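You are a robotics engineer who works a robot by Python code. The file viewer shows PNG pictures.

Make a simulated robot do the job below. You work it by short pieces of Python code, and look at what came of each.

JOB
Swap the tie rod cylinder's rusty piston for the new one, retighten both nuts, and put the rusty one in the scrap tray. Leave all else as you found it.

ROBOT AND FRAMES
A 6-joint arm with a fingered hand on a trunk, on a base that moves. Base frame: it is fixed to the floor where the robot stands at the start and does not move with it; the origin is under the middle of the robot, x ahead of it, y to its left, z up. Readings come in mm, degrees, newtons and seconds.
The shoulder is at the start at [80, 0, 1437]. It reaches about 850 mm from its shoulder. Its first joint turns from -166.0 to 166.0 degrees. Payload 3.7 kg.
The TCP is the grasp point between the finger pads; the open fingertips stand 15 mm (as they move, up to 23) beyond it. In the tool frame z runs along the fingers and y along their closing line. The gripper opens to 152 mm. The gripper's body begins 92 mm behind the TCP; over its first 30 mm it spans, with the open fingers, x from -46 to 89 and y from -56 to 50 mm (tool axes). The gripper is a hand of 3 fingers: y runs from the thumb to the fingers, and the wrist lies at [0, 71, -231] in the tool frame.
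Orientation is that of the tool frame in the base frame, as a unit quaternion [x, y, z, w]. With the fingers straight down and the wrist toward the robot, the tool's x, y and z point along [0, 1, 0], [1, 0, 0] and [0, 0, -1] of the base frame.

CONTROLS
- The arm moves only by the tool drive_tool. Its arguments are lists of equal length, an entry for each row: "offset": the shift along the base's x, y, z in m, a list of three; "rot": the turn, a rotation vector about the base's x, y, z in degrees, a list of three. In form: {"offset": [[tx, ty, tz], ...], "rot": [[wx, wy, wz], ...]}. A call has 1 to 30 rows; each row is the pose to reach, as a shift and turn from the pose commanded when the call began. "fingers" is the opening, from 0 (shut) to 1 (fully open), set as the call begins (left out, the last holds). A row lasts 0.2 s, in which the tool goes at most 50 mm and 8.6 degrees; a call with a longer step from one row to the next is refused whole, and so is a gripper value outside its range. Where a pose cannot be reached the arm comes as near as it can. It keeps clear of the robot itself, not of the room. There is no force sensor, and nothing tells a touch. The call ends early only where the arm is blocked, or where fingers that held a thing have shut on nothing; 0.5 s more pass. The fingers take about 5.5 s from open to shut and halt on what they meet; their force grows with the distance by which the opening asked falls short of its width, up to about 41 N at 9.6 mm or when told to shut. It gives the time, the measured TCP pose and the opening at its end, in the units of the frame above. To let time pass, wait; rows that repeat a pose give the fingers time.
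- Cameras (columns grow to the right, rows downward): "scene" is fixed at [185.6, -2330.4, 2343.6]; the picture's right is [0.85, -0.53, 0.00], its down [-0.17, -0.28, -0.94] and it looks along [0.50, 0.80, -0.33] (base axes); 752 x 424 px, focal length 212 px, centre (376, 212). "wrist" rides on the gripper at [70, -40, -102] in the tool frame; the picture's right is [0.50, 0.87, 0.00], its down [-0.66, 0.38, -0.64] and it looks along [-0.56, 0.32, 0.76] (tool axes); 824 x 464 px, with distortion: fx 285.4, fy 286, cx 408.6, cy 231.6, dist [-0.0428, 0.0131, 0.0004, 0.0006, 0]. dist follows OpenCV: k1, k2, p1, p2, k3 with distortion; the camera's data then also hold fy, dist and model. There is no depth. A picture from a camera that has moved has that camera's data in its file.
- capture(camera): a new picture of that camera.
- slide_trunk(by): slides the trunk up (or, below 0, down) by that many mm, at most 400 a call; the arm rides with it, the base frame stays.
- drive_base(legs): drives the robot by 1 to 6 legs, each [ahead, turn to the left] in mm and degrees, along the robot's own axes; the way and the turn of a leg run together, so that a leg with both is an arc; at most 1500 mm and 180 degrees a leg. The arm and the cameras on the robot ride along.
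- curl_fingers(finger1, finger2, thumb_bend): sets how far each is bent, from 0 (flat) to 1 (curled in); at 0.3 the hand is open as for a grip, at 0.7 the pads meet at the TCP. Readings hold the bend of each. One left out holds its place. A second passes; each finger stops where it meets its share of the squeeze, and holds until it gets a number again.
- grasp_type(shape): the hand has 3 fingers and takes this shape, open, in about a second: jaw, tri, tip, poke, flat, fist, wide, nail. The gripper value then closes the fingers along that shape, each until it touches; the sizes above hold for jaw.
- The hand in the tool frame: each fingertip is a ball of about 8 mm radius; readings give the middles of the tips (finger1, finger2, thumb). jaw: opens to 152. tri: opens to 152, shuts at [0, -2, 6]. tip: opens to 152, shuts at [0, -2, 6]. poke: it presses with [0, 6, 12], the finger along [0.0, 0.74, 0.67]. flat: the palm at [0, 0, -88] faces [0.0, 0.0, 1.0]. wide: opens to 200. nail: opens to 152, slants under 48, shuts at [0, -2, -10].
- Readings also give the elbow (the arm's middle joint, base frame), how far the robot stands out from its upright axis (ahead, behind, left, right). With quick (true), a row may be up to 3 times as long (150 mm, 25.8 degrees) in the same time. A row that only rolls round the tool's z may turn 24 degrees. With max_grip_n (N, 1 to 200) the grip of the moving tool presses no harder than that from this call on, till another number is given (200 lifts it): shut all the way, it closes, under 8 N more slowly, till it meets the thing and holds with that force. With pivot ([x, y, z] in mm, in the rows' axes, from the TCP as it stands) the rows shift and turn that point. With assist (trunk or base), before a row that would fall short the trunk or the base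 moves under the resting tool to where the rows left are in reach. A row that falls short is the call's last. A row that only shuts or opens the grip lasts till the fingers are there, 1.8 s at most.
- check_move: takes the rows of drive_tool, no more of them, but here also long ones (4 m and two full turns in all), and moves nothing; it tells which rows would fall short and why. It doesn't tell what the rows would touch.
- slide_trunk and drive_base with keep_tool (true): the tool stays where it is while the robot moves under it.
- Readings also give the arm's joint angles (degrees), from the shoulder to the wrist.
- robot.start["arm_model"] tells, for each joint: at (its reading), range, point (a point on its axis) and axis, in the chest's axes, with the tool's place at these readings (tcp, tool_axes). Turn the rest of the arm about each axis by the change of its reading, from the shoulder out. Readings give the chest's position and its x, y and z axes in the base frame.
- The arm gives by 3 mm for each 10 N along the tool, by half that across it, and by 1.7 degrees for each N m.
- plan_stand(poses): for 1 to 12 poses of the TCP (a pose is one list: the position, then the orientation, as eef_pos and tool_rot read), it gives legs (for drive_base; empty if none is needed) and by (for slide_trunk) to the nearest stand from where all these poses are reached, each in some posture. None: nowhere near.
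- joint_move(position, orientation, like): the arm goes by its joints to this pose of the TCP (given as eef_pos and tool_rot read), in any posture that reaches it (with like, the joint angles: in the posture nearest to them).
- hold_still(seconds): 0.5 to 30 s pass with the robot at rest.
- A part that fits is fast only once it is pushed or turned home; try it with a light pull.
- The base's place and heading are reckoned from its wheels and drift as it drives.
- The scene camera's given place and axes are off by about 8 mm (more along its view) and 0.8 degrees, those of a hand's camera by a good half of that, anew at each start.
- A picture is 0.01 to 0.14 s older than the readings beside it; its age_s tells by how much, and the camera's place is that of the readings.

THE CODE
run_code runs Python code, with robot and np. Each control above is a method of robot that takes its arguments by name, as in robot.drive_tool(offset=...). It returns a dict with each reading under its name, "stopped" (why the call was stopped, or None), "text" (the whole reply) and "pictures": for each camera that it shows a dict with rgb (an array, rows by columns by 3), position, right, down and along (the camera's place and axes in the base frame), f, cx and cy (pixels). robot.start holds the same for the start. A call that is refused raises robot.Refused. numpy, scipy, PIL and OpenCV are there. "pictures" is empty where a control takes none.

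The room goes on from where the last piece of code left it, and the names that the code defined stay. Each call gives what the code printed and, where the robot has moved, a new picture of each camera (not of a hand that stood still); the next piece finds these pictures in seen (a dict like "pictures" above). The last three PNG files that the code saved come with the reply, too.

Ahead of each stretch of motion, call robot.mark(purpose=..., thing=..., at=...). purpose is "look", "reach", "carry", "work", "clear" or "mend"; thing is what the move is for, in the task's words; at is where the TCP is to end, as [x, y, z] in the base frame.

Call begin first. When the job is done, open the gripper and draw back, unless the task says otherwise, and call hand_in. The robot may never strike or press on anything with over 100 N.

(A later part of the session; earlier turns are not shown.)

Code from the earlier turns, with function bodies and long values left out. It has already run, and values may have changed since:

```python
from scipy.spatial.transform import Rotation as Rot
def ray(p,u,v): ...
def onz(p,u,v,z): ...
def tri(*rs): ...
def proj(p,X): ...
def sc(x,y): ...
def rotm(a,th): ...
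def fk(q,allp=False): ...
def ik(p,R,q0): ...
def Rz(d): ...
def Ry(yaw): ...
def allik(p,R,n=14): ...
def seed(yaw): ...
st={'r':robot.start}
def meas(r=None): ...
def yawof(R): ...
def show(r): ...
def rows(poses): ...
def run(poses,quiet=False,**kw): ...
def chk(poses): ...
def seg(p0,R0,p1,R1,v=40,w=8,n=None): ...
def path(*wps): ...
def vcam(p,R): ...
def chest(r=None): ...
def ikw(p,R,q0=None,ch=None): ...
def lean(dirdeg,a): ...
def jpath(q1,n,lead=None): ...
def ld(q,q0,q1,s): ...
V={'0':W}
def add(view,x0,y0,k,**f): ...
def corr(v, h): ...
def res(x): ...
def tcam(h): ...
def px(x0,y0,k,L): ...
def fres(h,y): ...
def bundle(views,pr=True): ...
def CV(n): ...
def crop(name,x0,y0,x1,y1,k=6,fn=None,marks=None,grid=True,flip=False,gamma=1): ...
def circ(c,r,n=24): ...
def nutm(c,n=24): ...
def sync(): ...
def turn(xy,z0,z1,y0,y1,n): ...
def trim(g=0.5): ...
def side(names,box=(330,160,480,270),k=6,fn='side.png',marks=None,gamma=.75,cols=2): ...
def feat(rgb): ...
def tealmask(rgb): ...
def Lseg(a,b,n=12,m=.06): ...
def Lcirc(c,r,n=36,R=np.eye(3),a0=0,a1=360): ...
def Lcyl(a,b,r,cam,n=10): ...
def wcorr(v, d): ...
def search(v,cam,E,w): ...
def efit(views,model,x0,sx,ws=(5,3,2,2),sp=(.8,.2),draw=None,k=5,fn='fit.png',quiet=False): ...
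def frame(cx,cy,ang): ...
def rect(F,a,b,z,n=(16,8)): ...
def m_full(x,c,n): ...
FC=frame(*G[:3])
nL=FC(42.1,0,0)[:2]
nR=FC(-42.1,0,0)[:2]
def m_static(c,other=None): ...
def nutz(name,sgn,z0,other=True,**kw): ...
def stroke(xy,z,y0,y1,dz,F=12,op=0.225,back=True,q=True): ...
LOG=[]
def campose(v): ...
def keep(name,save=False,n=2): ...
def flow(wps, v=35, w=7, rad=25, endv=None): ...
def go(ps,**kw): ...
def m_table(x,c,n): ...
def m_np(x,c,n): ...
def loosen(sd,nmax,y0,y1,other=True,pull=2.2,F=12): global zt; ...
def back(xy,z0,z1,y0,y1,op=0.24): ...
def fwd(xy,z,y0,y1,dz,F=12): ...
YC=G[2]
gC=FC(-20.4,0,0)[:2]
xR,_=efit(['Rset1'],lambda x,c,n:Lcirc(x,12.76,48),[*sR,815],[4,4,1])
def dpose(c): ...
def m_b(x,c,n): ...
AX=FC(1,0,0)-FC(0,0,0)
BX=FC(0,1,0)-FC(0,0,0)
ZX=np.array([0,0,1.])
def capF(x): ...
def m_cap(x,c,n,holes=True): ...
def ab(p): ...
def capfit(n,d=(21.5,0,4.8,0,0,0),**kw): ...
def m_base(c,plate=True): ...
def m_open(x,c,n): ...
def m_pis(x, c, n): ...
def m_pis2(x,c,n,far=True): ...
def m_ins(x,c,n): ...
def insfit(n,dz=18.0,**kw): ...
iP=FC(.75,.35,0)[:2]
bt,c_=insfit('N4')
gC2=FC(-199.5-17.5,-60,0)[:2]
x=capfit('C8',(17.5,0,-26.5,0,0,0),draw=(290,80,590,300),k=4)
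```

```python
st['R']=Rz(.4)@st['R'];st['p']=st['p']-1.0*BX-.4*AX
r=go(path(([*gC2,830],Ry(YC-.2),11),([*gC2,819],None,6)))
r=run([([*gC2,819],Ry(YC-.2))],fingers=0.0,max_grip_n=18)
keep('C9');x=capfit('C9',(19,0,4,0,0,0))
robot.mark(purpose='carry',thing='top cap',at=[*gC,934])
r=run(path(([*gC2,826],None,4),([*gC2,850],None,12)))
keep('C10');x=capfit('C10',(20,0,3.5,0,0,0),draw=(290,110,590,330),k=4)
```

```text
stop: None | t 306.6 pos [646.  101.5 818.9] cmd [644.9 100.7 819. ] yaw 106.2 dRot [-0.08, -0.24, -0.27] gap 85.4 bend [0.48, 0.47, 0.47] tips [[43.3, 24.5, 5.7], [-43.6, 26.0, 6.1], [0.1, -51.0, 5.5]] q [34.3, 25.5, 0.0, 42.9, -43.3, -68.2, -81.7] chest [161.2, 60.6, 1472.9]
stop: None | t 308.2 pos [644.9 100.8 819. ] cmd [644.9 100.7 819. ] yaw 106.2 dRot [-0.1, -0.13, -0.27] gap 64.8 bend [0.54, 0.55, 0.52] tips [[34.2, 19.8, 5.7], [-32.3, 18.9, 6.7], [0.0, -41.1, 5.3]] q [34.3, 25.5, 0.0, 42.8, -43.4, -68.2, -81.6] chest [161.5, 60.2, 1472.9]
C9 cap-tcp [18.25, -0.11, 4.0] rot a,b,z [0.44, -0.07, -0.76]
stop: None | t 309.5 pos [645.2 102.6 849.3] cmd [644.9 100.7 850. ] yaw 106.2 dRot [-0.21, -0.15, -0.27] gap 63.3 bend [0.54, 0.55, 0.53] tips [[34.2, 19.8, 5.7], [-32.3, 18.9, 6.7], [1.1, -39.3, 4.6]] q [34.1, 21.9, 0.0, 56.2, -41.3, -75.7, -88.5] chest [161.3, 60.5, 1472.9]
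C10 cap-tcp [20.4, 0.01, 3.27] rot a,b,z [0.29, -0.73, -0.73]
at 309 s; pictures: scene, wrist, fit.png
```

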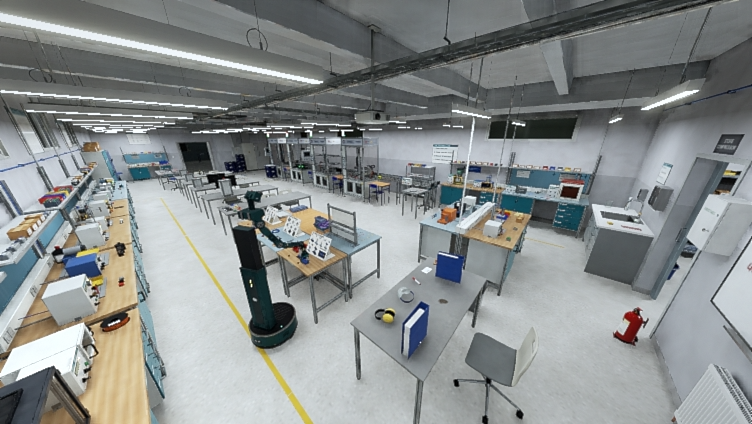

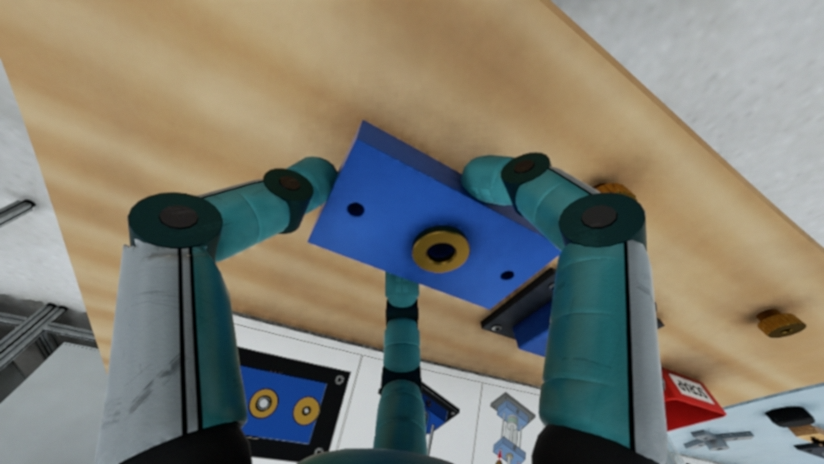

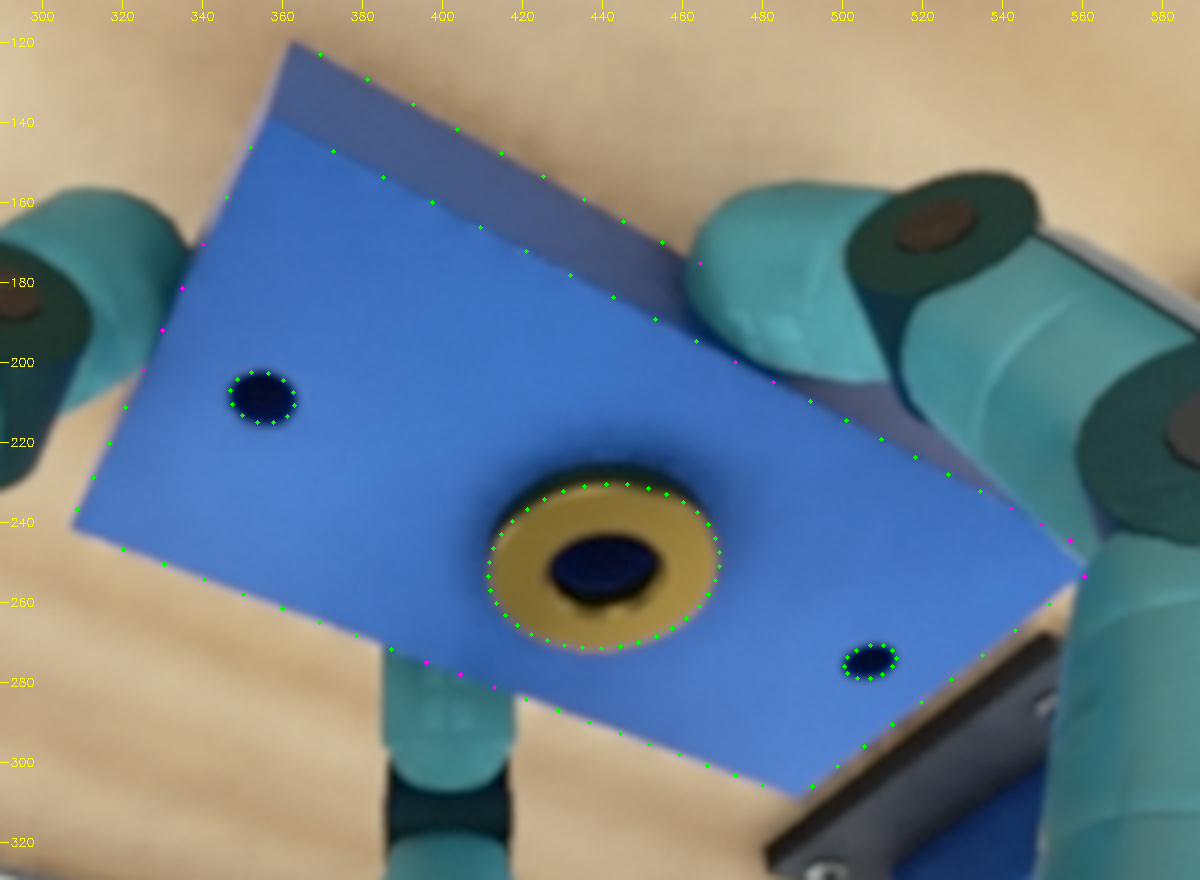

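```python
Rc=Rot.from_rotvec(np.radians(.6)*BX).as_matrix()@Ry(YC+.2)
r=go(flow([([*FC(-210,-58,0)[:2],960],Rc),([*FC(-170,-45,0)[:2],1020],None),([*gC,1020],None),([*gC,1012],None)],v=28,rad=30,endv=4))
keep('C11',n=3)
def m_bc(c,zmax):
    E=[Lseg(FC(-76.4,-43.3,804.8),FC(-76.4,43.3,804.8),14),Lseg(FC(76.4,-43.3,804.8),FC(76.4,-22,804.8),6),Lseg(FC(-76.4,-43.3,797.3),FC(76.4,-43.3,797.3),20),Lseg(FC(-76.4,43.3,804.8),FC(-52,43.3,804.8),6),
       Lseg(FC(-54,-28,828.3),FC(54,-28,828.3),14),Lseg(FC(54,-28,828.3),FC(54,-15,828.3),4),Lseg(FC(-54,-28,828.3),FC(-54,28,828.3),10)]
    if zmax>870: E+=[Lcyl(FC(-42.1,0,835),FC(-42.1,0,zmax),3,c,6)]
    if zmax>915:
        w=c['position']-FC(0,0,0);th=np.degrees(np.arctan2(w[1],w[0]));E+=[Lcirc(FC(0,0,919.2),23.8,14,a0=th-85,a1=th+30),Lcirc(FC(0,0,919.2),20,14,a0=th-85,a1=th+30)]
    return E
def capw(n,d=(20.5,0,3.3,0,0,0),**kw):
    t_=ab(V[n]['pose'][0]);x0=np.r_[t_+d[:3],d[3:]];zmax=min(945,t_[2]-85)
    x,cs_=efit([n],lambda x,c,n_:np.vstack(m_bc(c,zmax)+[m_cap(x,c,n_,t_[2]>952)]),x0,[5,5,5,6,6,4],ws=(6,4,3,2,2),quiet=True,**kw)
    print(n,'cap',x.round(2).tolist(),'tcp',ab(cs_[0]['pose'][0]).round(2).tolist());return x
capw('C1',(21,0,4.5,0,0,0));capw('C2',(22,0,4.8,0,0,0));capw('C3',(22.6,0,4.2,0,-.7,0));capw('C4',(25.4,0,3.5,0,-2.5,0))
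x=capw('C11',draw=(290,10,590,330),k=4)
```

```text
stop: None | t 312.8 pos [ 646.5  306.7 1012.5] cmd [ 645.9  306.2 1012. ] yaw 106.6 dRot [-0.01, -0.09, -0.33] gap 63.9 bend [0.54, 0.55, 0.52] tips [[34.2, 19.8, 5.7], [-32.3, 18.9, 6.7], [1.1, -39.3, 4.6]] q [9.6, 33.8, 0.0, 71.6, -41.1, -111.8, -87.8] chest [161.5, 60.6, 1472.9]
C1 cap [0.28, -0.09, 938.57, 0.32, 0.13, -0.24] tcp [-20.5, -0.87, 934.21]
C2 cap [0.75, -0.57, 939.24, -0.08, -0.01, -0.21] tcp [-21.41, -0.84, 934.59]
C3 cap [1.01, 0.41, 959.62, 0.07, -0.93, -0.16] tcp [-21.58, 0.15, 955.49]
C4 cap [5.34, 0.64, 1020.56, 0.43, -2.62, -0.31] tcp [-20.12, 0.46, 1017.08]
C11 cap [0.32, -0.18, 1016.43, 0.51, -0.09, -0.47] tcp [-20.04, -0.12, 1012.76]
at 313 s; pictures: scene, wrist, fit.png
```

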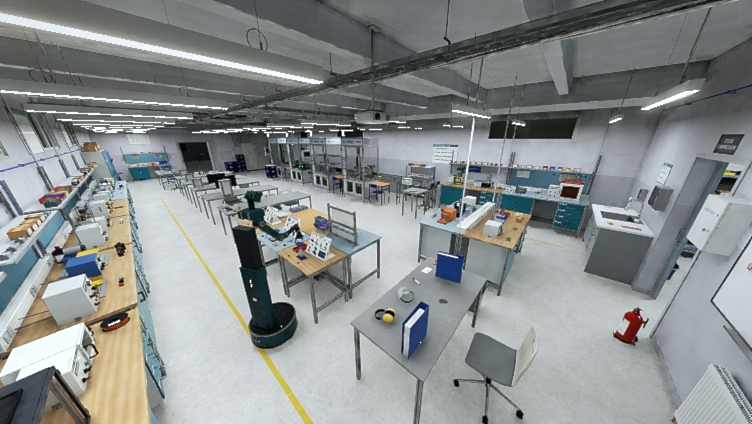

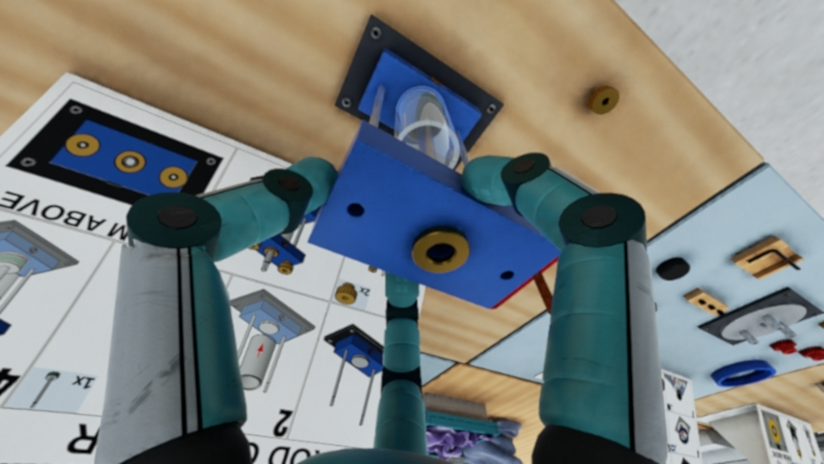

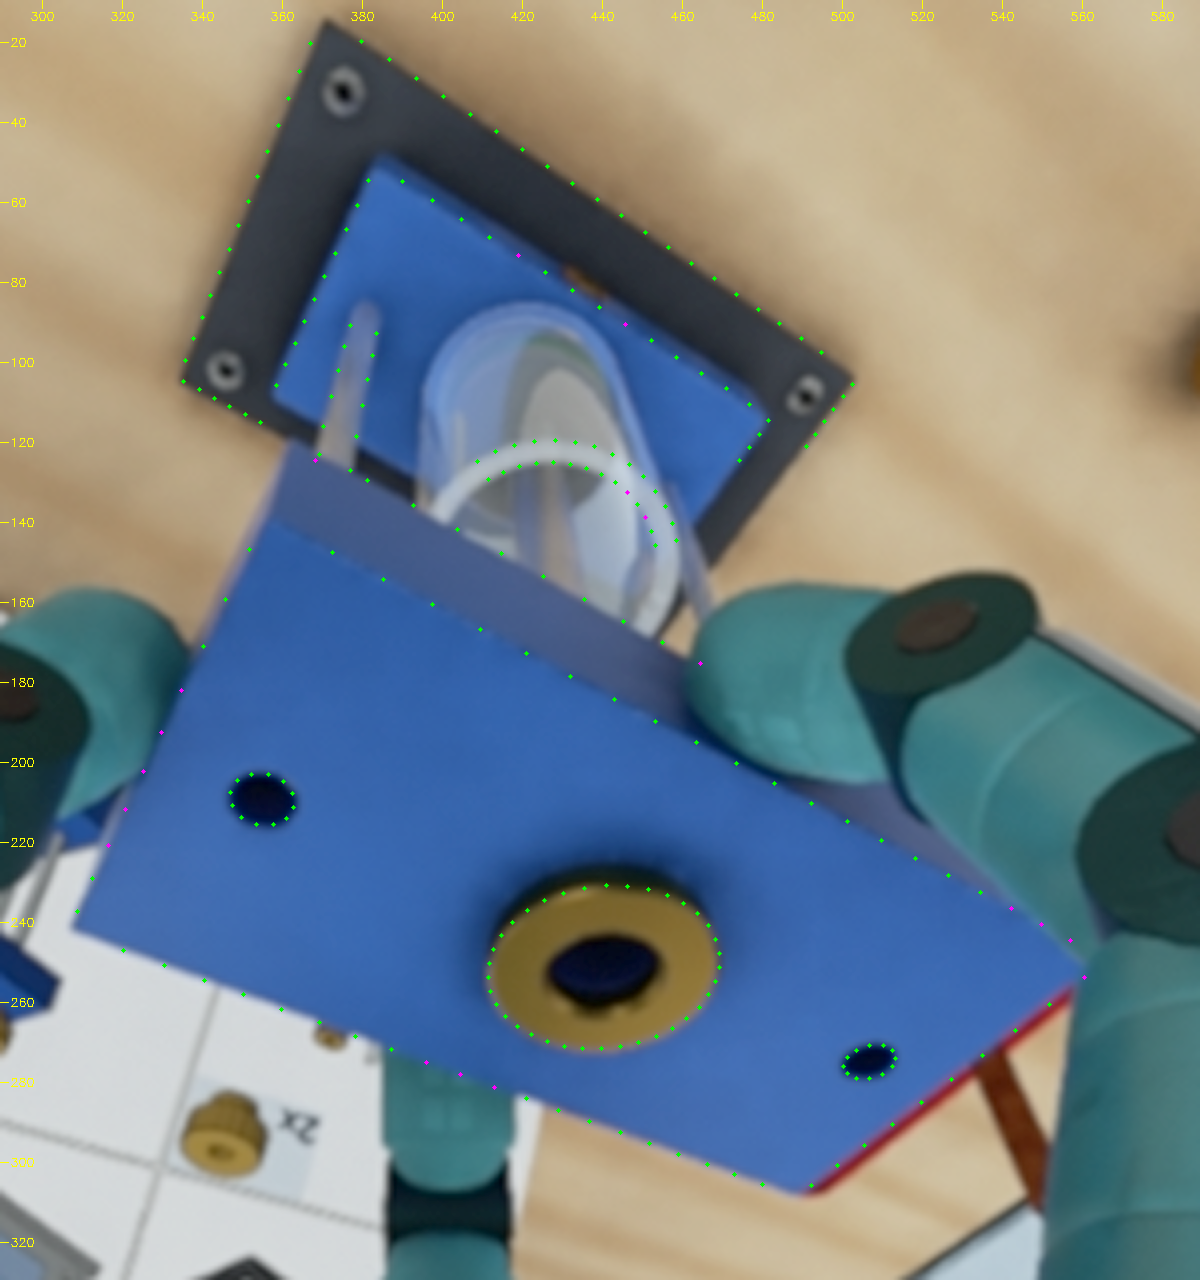

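```python
Rc=Rot.from_rotvec(np.radians(-.25*AX+.25*ZX)).as_matrix()@Rc
g2=gC-.15*BX[:2]
r=run(path(([*g2,1008],Rc,4),([*g2,984],None,3.5),([*g2,971.5],None,4.5)))
keep('C12',n=3);x=capw('C12',draw=(290,10,590,330),k=4)
```

```text
stop: None | t 315.7 pos [647.  306.8 972. ] cmd [645.8 306.2 971.5] yaw 106.6 dRot [-0.1, 0.27, -0.58] gap 64.2 bend [0.54, 0.55, 0.52] tips [[34.0, 20.3, 5.0], [-32.3, 18.9, 6.7], [-0.3, -40.1, 4.5]] q [9.7, 33.4, 0.0, 63.6, -39.3, -105.3, -82.2] chest [161.5, 60.9, 1472.9]
C12 cap [-0.04, 0.49, 976.39, 0.53, 0.14, -0.47] tcp [-20.1, 0.59, 972.47]
at 316 s; pictures: scene, wrist, fit.png
```

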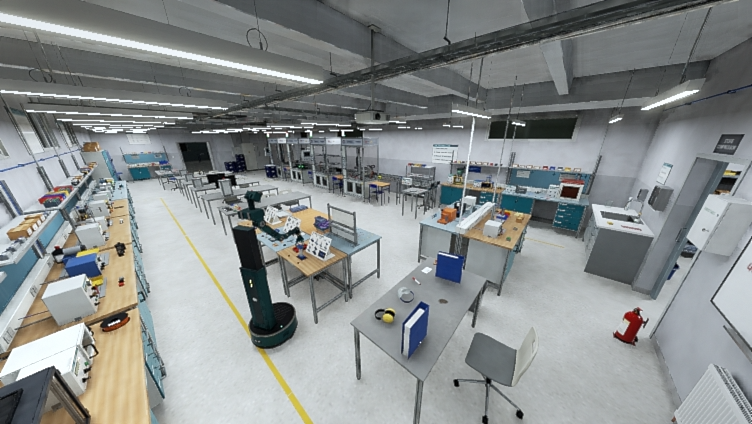

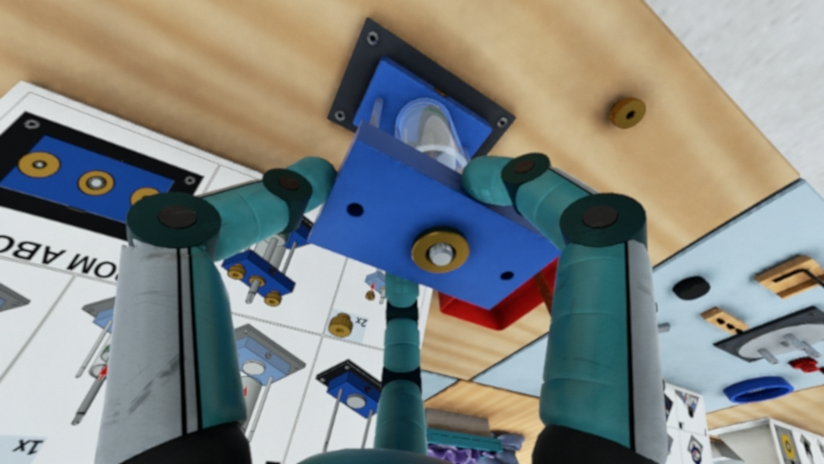

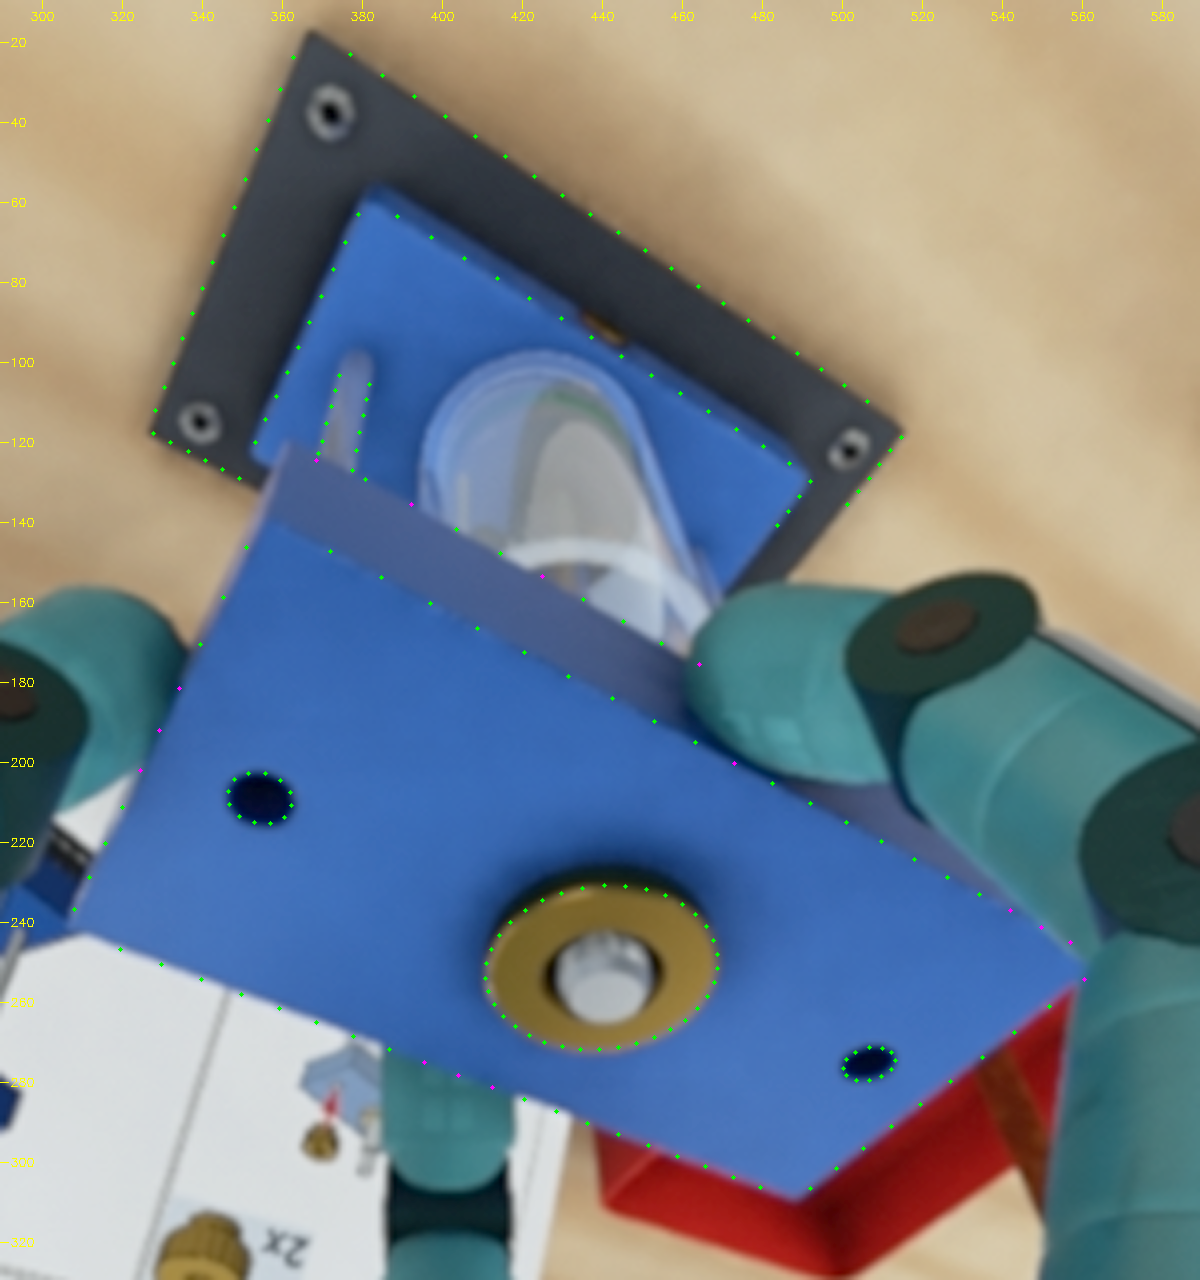

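```python
Rc=Rot.from_rotvec(np.radians(-.15*AX+.3*ZX)).as_matrix()@Rc
g2=g2+(.35*AX-.55*BX)[:2]
r=run(path(([*g2,969.5],Rc,2),([*g2,960],None,2.4)))
keep('C13',n=3);x=capw('C13',draw=(290,10,590,330),k=3)
```

```text
stop: None | t 317.4 pos [646.9 306.5 960.6] cmd [645.2 306.3 960. ] yaw 107.1 dRot [0.25, 0.12, -0.29] gap 64.2 bend [0.54, 0.55, 0.52] tips [[34.0, 20.3, 5.0], [-32.3, 18.9, 6.7], [-0.3, -40.1, 4.5]] q [9.7, 32.8, 0.0, 62.1, -38.8, -103.1, -81.0] chest [161.5, 61.0, 1472.9]
C13 cap [0.3, -0.55, 964.46, 0.0, 0.36, 0.11] tcp [-19.85, -0.37, 960.67]
at 317 s; pictures: scene, wrist, fit.png
```

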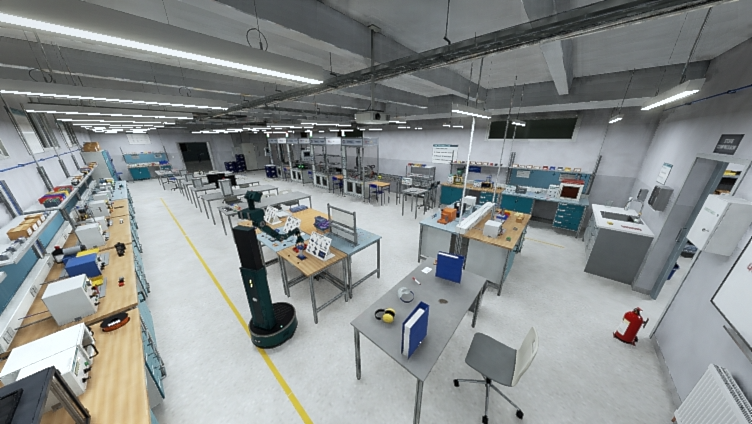

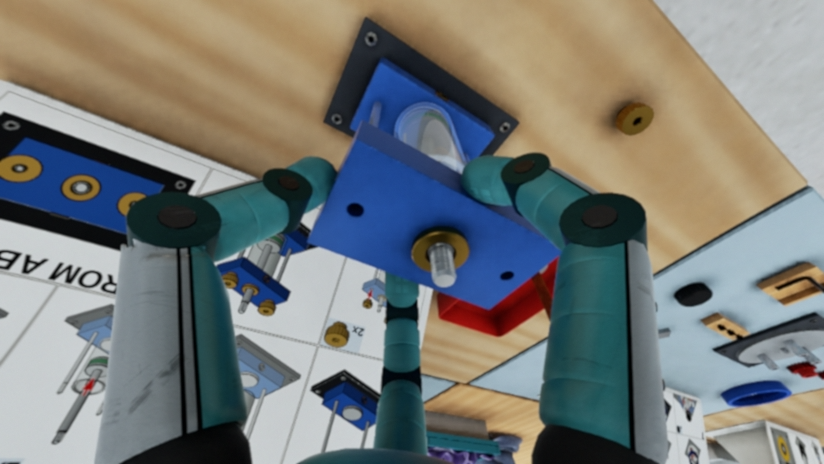

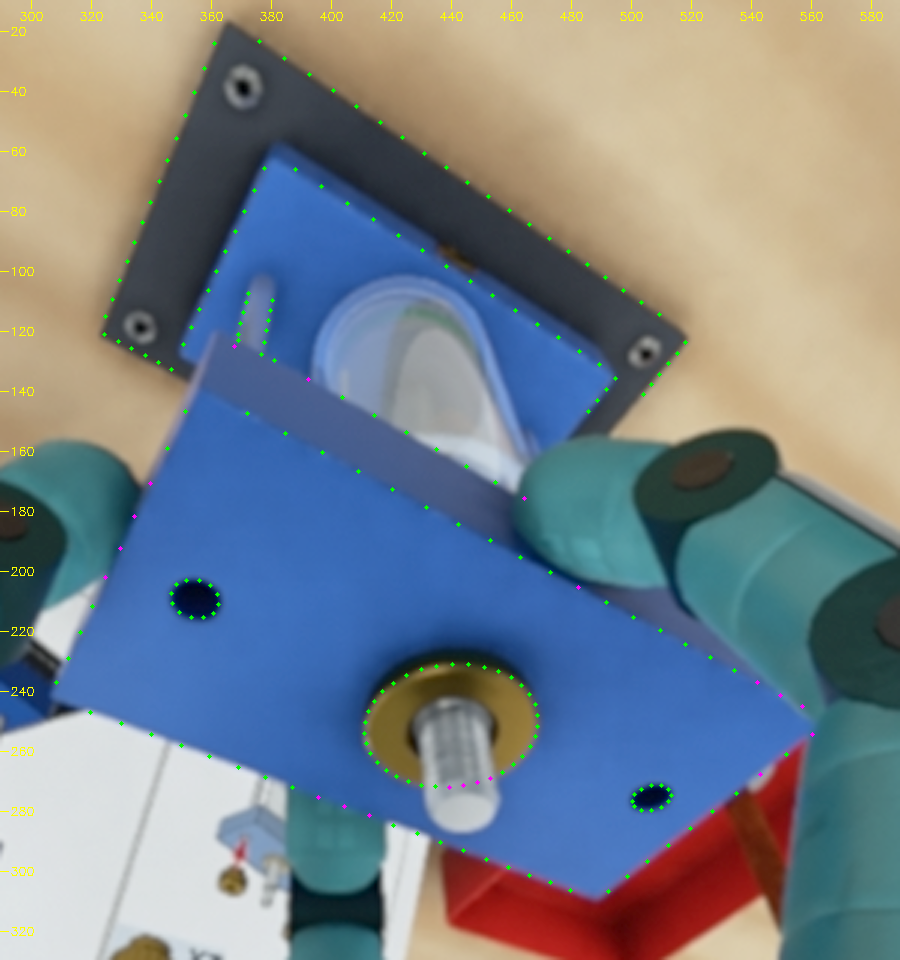

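```python
g2=g2+(.2*BX)[:2]
r=run(path(([*g2,944],None,5.5),([*g2,932.3],None,3)))
keep('C14',n=3);x=capw('C14',(20.3,0,4.3,0,0,0),draw=(290,10,590,360),k=3)
```

```text
stop: None | t 319.3 pos [646.5 307.9 934.7] cmd [645.4 306.4 932.3] yaw 107.1 dRot [0.25, 0.12, -0.29] gap 64.2 bend [0.54, 0.55, 0.52] tips [[34.0, 20.3, 5.0], [-32.3, 18.9, 6.7], [-0.3, -40.1, 4.5]] q [9.6, 33.6, 0.0, 55.0, -38.1, -98.2, -76.9] chest [161.3, 60.3, 1473.0]
C14 cap [0.17, 0.2, 938.73, 0.17, 0.41, 0.08] tcp [-19.85, 0.36, 934.78]
at 319 s; pictures: scene, wrist, fit.png
```

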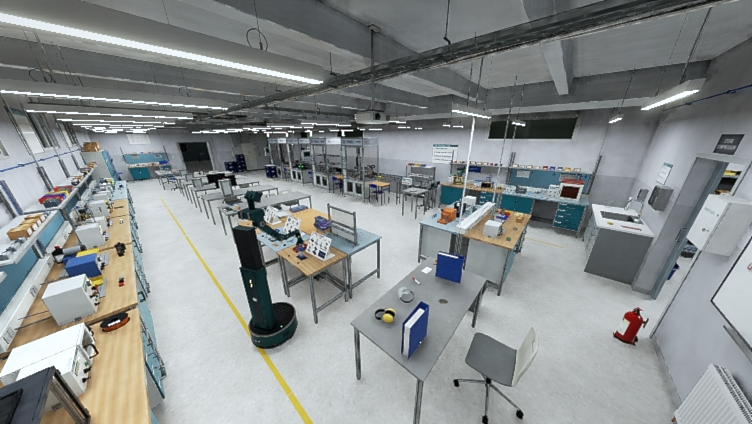

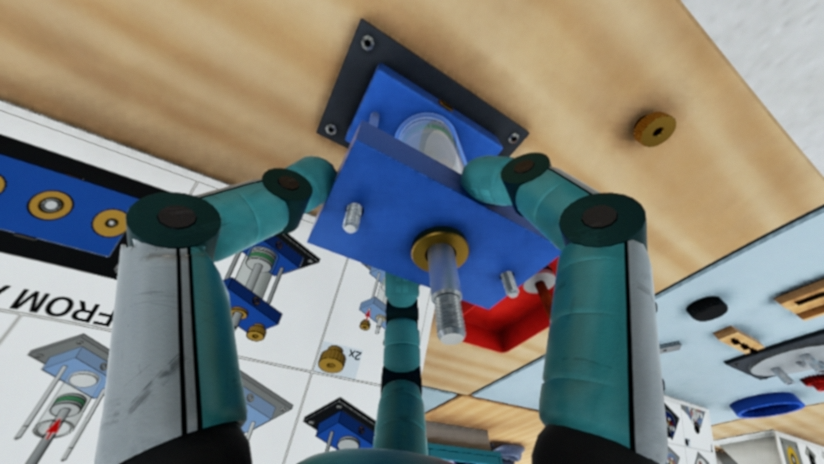

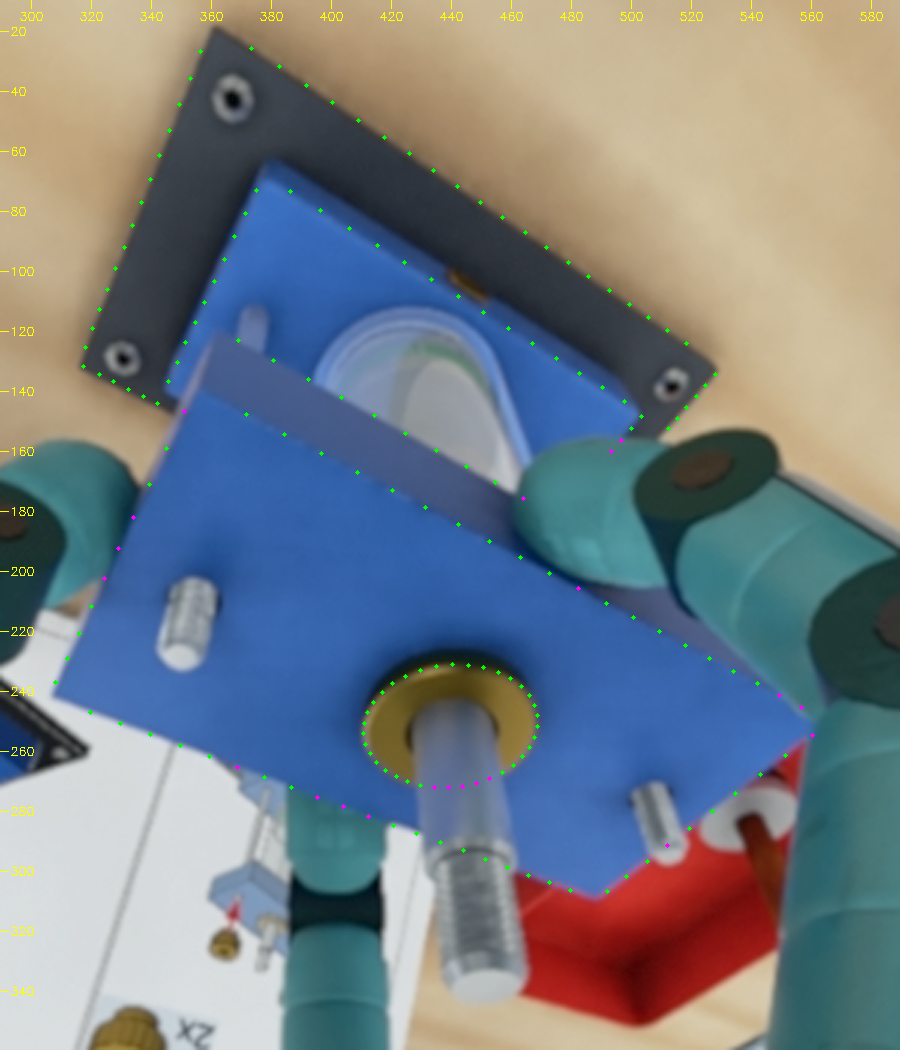

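```python
robot.mark(purpose='clear',thing='top cap',at=[*g2,1006])
r=run([([*g2,z],Rc) for z in (932.8,933.6,934.4,937,950,972,992,1006)],fingers=0.55)
keep('C15')
x=capw('C15',(20,0,-68,0,0,0))
pR=xR[:2].copy()
robot.mark(purpose='reach',thing='right nut',at=[*pR,816.7])
r=go(flow([([*FC(-85,-85,0)[:2],1008],Ry(122)),([*pR,950],Ry(135)),([*pR,838],Ry(138))],rad=30),fingers=0.25)
keep('R_g0')
def nutrel(n,dz,**kw):
    t_=V[n]['pose'][0]
    x,_=efit([n],lambda x,c,n_:Lcirc(t_+x,12.76,48),[0,0,dz],[4,4,kw.pop('sz',1.0)],sp=(.001,.001),quiet=True,**kw);print(n,'nut-tcp',x.round(2).tolist());return x
d=nutrel('R_g0',815.2-838.5,draw=(340,140,470,250))
```

```text
stop: None | t 322.2 pos [ 647.2  307.6 1009.9] cmd [ 645.4  306.4 1006. ] yaw 107.1 dRot [0.38, 0.02, -0.29] gap 83.3 bend [0.48, 0.48, 0.48] tips [[43.3, 25.4, 6.1], [-44.2, 25.5, 6.0], [-0.3, -50.3, 5.9]] q [9.7, 33.3, 0.0, 71.7, -40.7, -110.8, -87.7] chest [161.0, 60.6, 1472.9]
C15 cap [0.44, 0.4, 938.91, 0.01, 0.6, 0.3] tcp [-19.15, 0.09, 1009.17]
stop: None | t 324.5 pos [567.7 200.3 836.7] cmd [567.8 199.8 838. ] yaw 137.6 dRot [0.01, 0.26, -0.35] gap 37.5 bend [0.6, 0.6, 0.6] tips [[24.1, 14.1, 6.0], [-22.1, 13.4, 5.8], [0.6, -26.8, 6.1]] q [17.8, 5.9, 0.0, 76.9, -38.8, -69.6, -103.8] chest [161.1, 60.7, 1472.9]
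R_g0 nut-tcp [-0.32, 0.21, -23.44]
at 325 s; pictures: scene, wrist, fit.png
```

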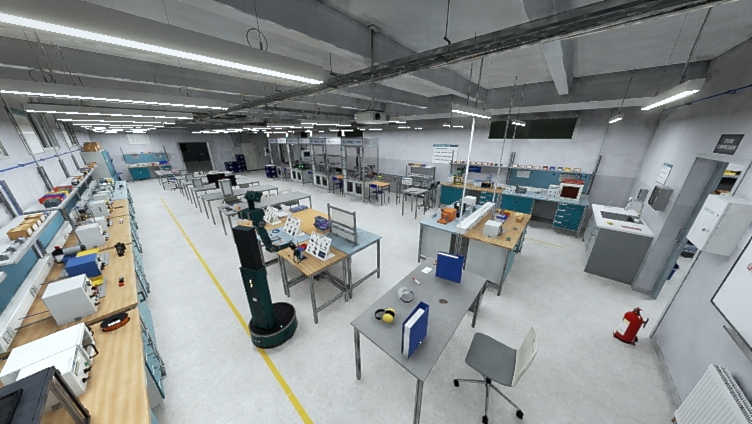

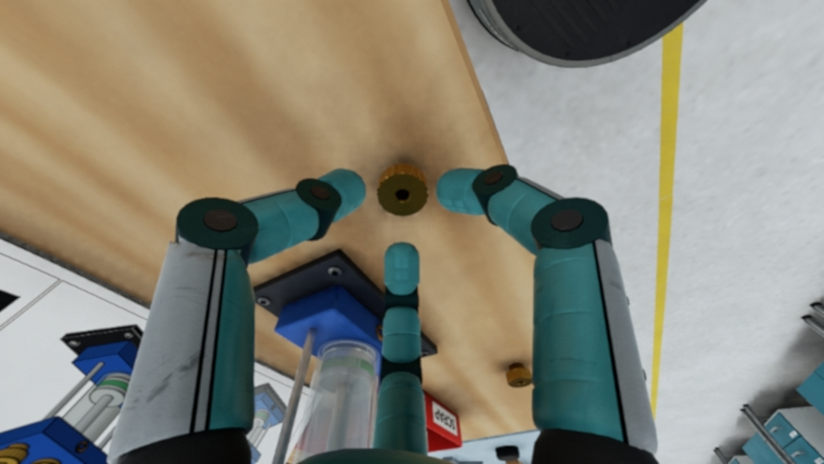

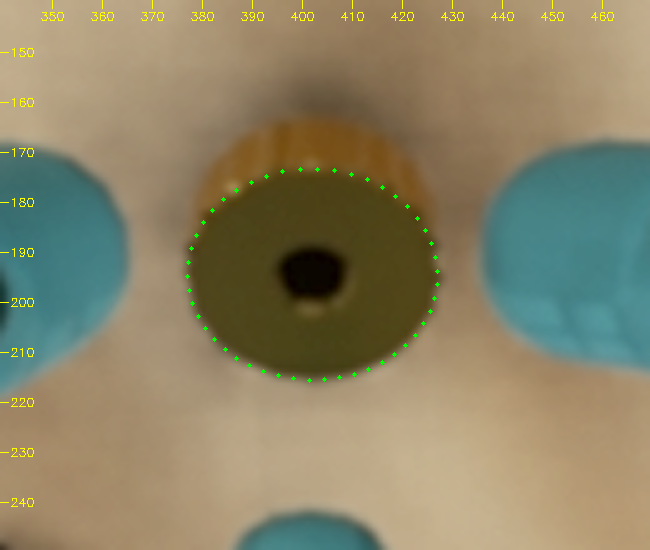

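```python
pR=pR+d[:2]
r=go(path(([*pR,823],None,15),([*pR,816.2],None,7)),fingers=0.225)
r=run([([*pR,816.2],Ry(138))],fingers=0.0,max_grip_n=12)
keep('R_g1');d1=nutrel('R_g1',-1.4)
robot.mark(purpose='carry',thing='right nut',at=[*nR,962])
r=go(flow([([*pR,940],None),([*FC(-88,-80,0)[:2],986],None),([*nR,986],Ry(139)),([*nR,978],None)],rad=30,endv=4))
keep('R_g2',n=3);d2=nutrel('R_g2',-1.4)
side(['R_g1','R_g2','Rup'],box=(340,140,470,270),k=5,cols=3)
```

```text
stop: None | t 325.5 pos [567.9 199.2 815.3] cmd [567.5 200.1 816.2] yaw 137.6 dRot [0.01, 0.26, -0.35] gap 32.9 bend [0.61, 0.61, 0.62] tips [[21.9, 12.6, 5.5], [-22.3, 12.6, 6.0], [0.9, -24.8, 7.4]] q [17.9, 7.1, 0.0, 70.4, -40.2, -65.5, -100.2] chest [161.1, 60.6, 1472.9]
stop: None | t 326.8 pos [567.7 199.1 815.3] cmd [567.5 200.1 816.2] yaw 137.6 dRot [0.01, 0.26, -0.35] gap 18.8 bend [0.64, 0.65, 0.66] tips [[16.8, 10.2, 6.0], [-16.0, 8.7, 6.0], [0.4, -17.7, 6.1]] q [17.9, 7.0, 0.0, 70.5, -40.2, -65.5, -100.2] chest [161.0, 60.5, 1472.9]
R_g1 nut-tcp [-0.22, 2.49, -1.08]
stop: None | t 329.3 pos [652.6 285.6 979. ] cmd [652.2 285.4 978. ] yaw 138.4 dRot [0.06, 0.15, -0.59] gap 18.5 bend [0.64, 0.65, 0.66] tips [[16.8, 10.2, 6.0], [-16.0, 8.7, 6.0], [-0.2, -17.4, 6.6]] q [12.2, 25.0, 0.0, 79.6, -37.4, -89.8, -113.4] chest [161.1, 60.6, 1472.9]
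R_g2 nut-tcp [-0.18, 2.36, -1.23]
at 329 s; pictures: scene, wrist, side.png
```

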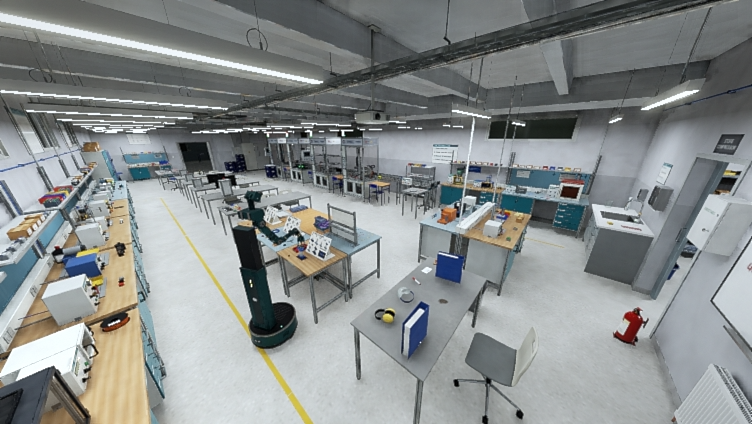

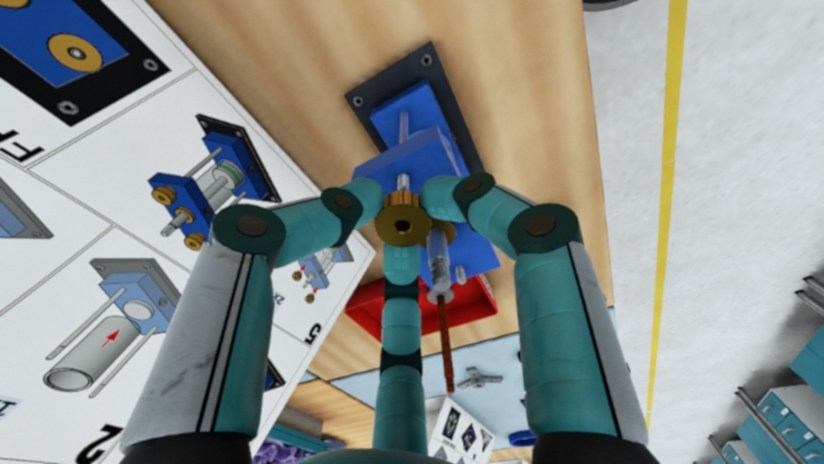

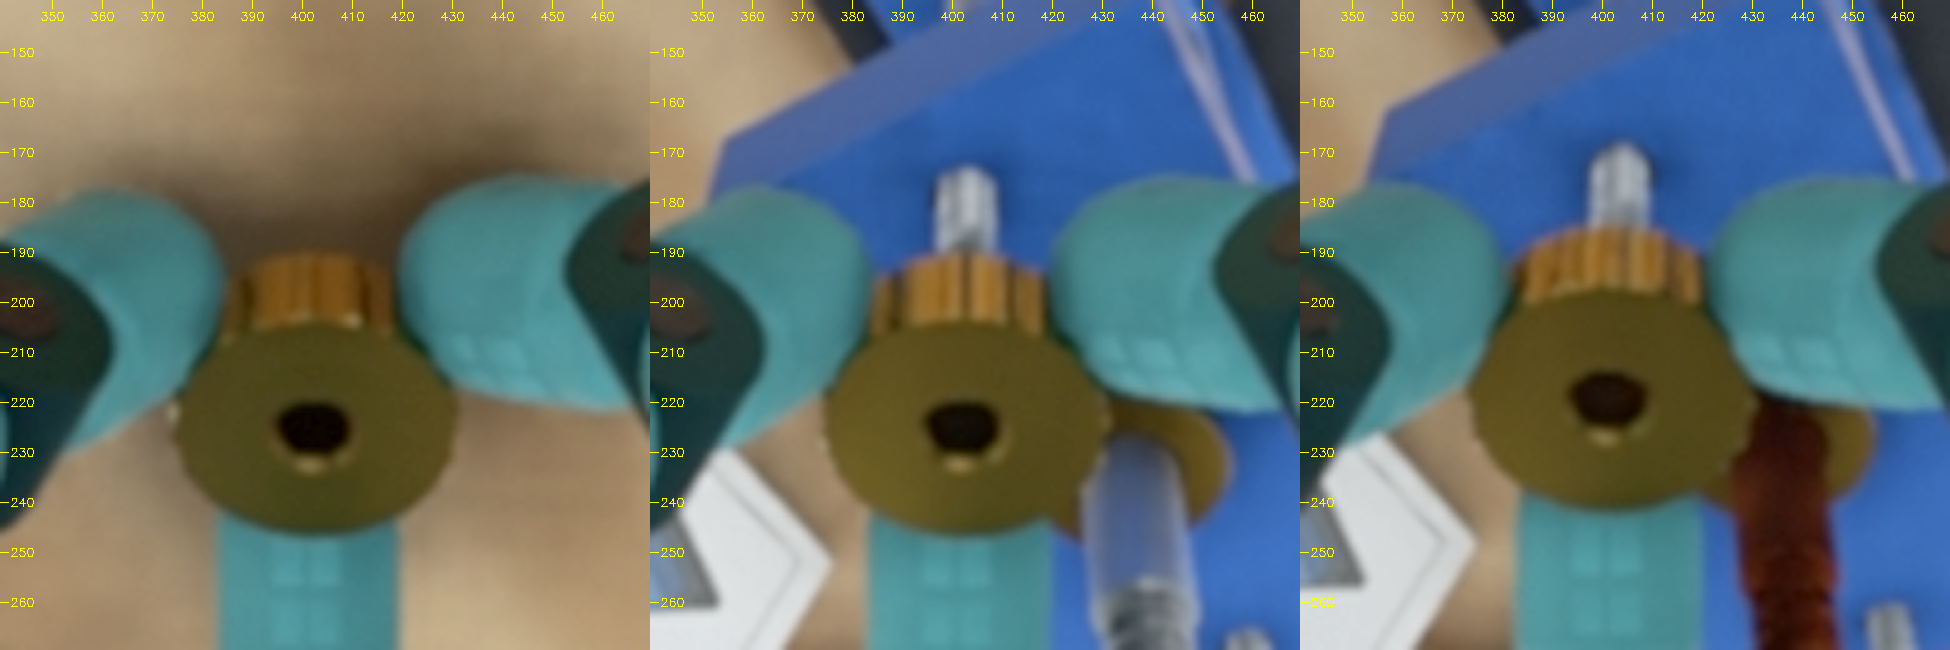

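```python
def handfit(n,other=None):
    _,c=efit([n],lambda x,c,n_:np.vstack(m_static(c,other)),[0],[1],quiet=True);return c[0]
for n in('Rup','R_g2'):
    c_=handfit(n);print(n,c_['pose'][0]-[*nR,0],proj(c_,[*nR,938.7]),proj(c_,[*nR,952.3]))
dpose(c_)
for z in (977,978,979,980,981): print(z,onz(c_,402,225.6,z)-[*nR,0])
```

```text
Rup [  0.9  -0.  984.2] [[403.9 173.6]] [[403.6 186.2]]
R_g2 [  0.3  -0.1 978.5] [[402.4 179.1]] [[402.1 192.4]]
true-cmd [0.31, -0.06, 0.54] [-0.05, 0.31, -0.71]
977 [  0.3   2.  977. ]
978 [  0.1   1.2 978. ]
979 [ -0.1   0.4 979. ]
980 [ -0.3  -0.4 980. ]
981 [ -0.5  -1.2 981. ]
at 329 s; pictures: none, as the robot has not moved
```

```python
st['p']=st['p']+np.array([.1,.2,.5]);st['R']=Rot.from_rotvec(np.radians([0,.25,-.55])).as_matrix()@st['R']
r=run(path(([*nR,972],Ry(139),3.5),([*nR,959],None,2.6)))
keep('R_s0');z_=nutz('R_s0',-1,961,False)
side(['R_g2','R_s0','R28a'],box=(340,140,470,270),k=5,cols=3)
```

```text
stop: None | t 331.2 pos [652.2 285.2 958.5] cmd [652.2 285.4 959. ] yaw 138.9 dRot [-0.0, 0.0, -0.07] gap 18.6 bend [0.64, 0.65, 0.66] tips [[16.7, 8.9, 6.2], [-16.0, 8.7, 6.0], [-0.2, -17.4, 6.6]] q [12.1, 24.5, 0.0, 76.1, -37.5, -86.2, -111.3] chest [161.3, 61.5, 1472.5]
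R_s0 nut top 959.79 true tcp-nut [ 0.3 -1.3 -0.7]
at 331 s; pictures: scene, wrist, side.png
```

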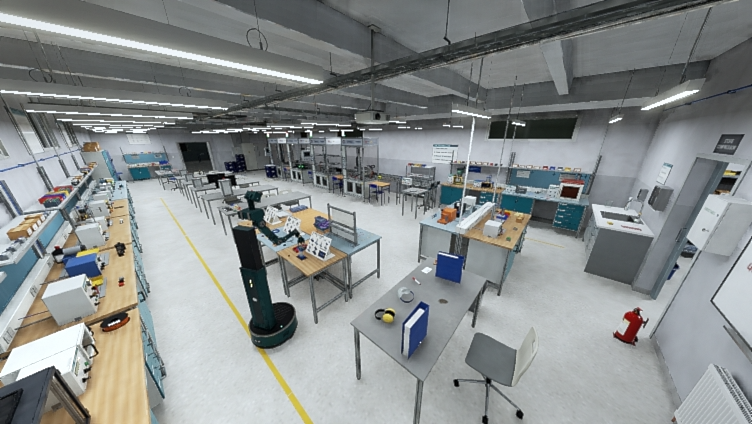

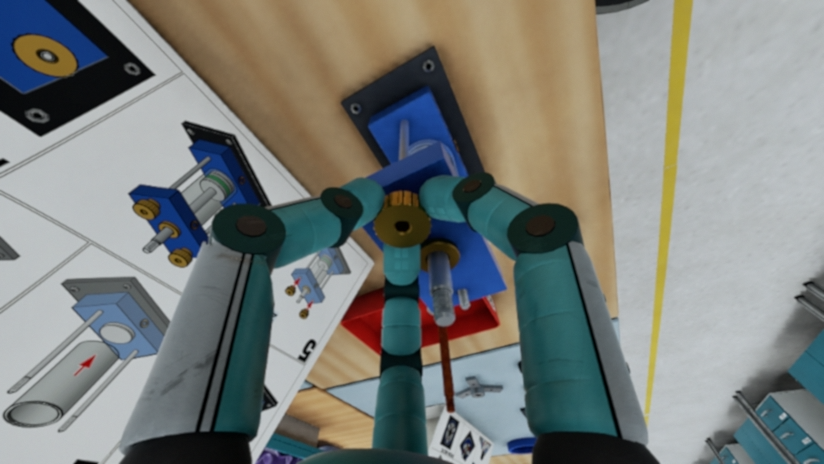

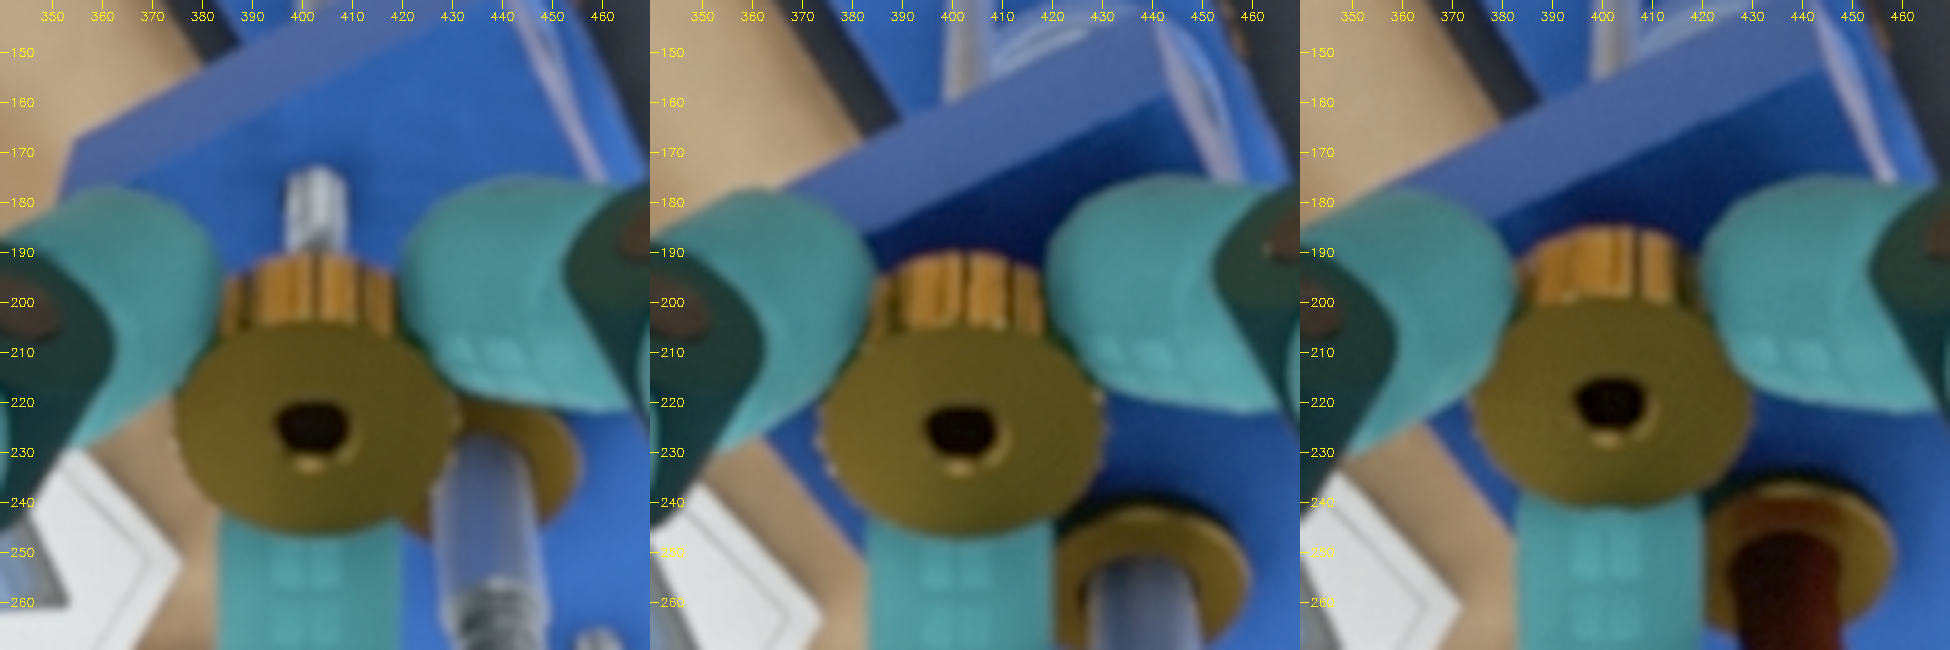

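```python
robot.mark(purpose='work',thing='right nut',at=[*nR,958])
r=run(turn(nR,959,958,139,74.5,7))
keep('Rt1a',n=1);za=nutz('Rt1a',-1,960,False)
r=back(nR,958,961.2,74.5,139)
keep('Rt1',n=1);zt=nutz('Rt1',-1,960,False)
tc_={'R':1,'L':0}
def tighten(sd,nmax,y0,y1,other=False,push=.9,F=12,zstop=957.0):
    global zt
    xy,sgn=(nL,1) if sd=='L' else (nR,-1)
    for i in range(nmax):
        r=fwd(xy,zt+1.5,y0,y1,-push,F);tc_[sd]+=1
        if r['stopped']:return 'stopped'
        n='%st%da'%(sd,tc_[sd]);keep(n,False,1);za=nutz(n,sgn,zt,other);print('   gap',r['finger_gap'],'yaw lag %.1f'%((yawof(meas()[1])-y1+180)%360-180),r['clock'])
        r=back(xy,zt+1.5-push,zt+1.35,y1,y0)
        if r['stopped']:return 'stopped'
        n='%st%d'%(sd,tc_[sd]);keep(n,False,1);zb=nutz(n,sgn,zt-.15,other);LOG.append((n,za,zb))
        if abs(zb-zt)>.8: return 'odd'
        zt=zb
        if zt<zstop: return 'near seat'
print(tighten('R',4,139,74.5))
side(['Rt1a','Rt1']+list(V)[-2:],k=5)
```

```text
stop: None | t 333.1 pos [652.3 284.5 959.2] cmd [652.2 285.4 958. ] yaw 74.5 dRot [-0.23, 0.03, -0.01] gap 18.1 bend [0.65, 0.65, 0.66] tips [[16.7, 8.9, 6.2], [-16.0, 8.7, 6.0], [-0.2, -17.4, 6.6]] q [14.1, 41.3, 0.0, 45.5, -30.7, -113.6, -52.1] chest [161.0, 61.3, 1472.4]
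Rt1a nut top 960.02 true tcp-nut [-0.9 -0.9 -0.7]
Rt1 nut top 959.58 true tcp-nut [ 0.2 -1.8  2.1]
Rt2a nut top 960.00 true tcp-nut [-0.9 -0.5  0.8]
   gap 20.7 yaw lag -0.0 337.1
Rt2 nut top 959.52 true tcp-nut [ 0.3 -1.   1.4]
Rt3a nut top 959.57 true tcp-nut [-0.6 -0.3  0.8]
   gap 19.1 yaw lag 0.1 341.4
Rt3 nut top 959.27 true tcp-nut [ 1.1 -1.3  2. ]
Rt4a nut top 959.43 true tcp-nut [-0.4 -0.9  0.7]
   gap 22.1 yaw lag -0.0 345.8
Rt4 nut top 959.12 true tcp-nut [ 0.3 -1.1  1.5]
Rt5a nut top 959.51 true tcp-nut [-0.2 -0.7  0.7]
   gap 20.7 yaw lag 0.1 350.1
Rt5 nut top 958.93 true tcp-nut [ 0.4 -0.6  1.9]
None
at 352 s; pictures: scene, wrist, side.png
```

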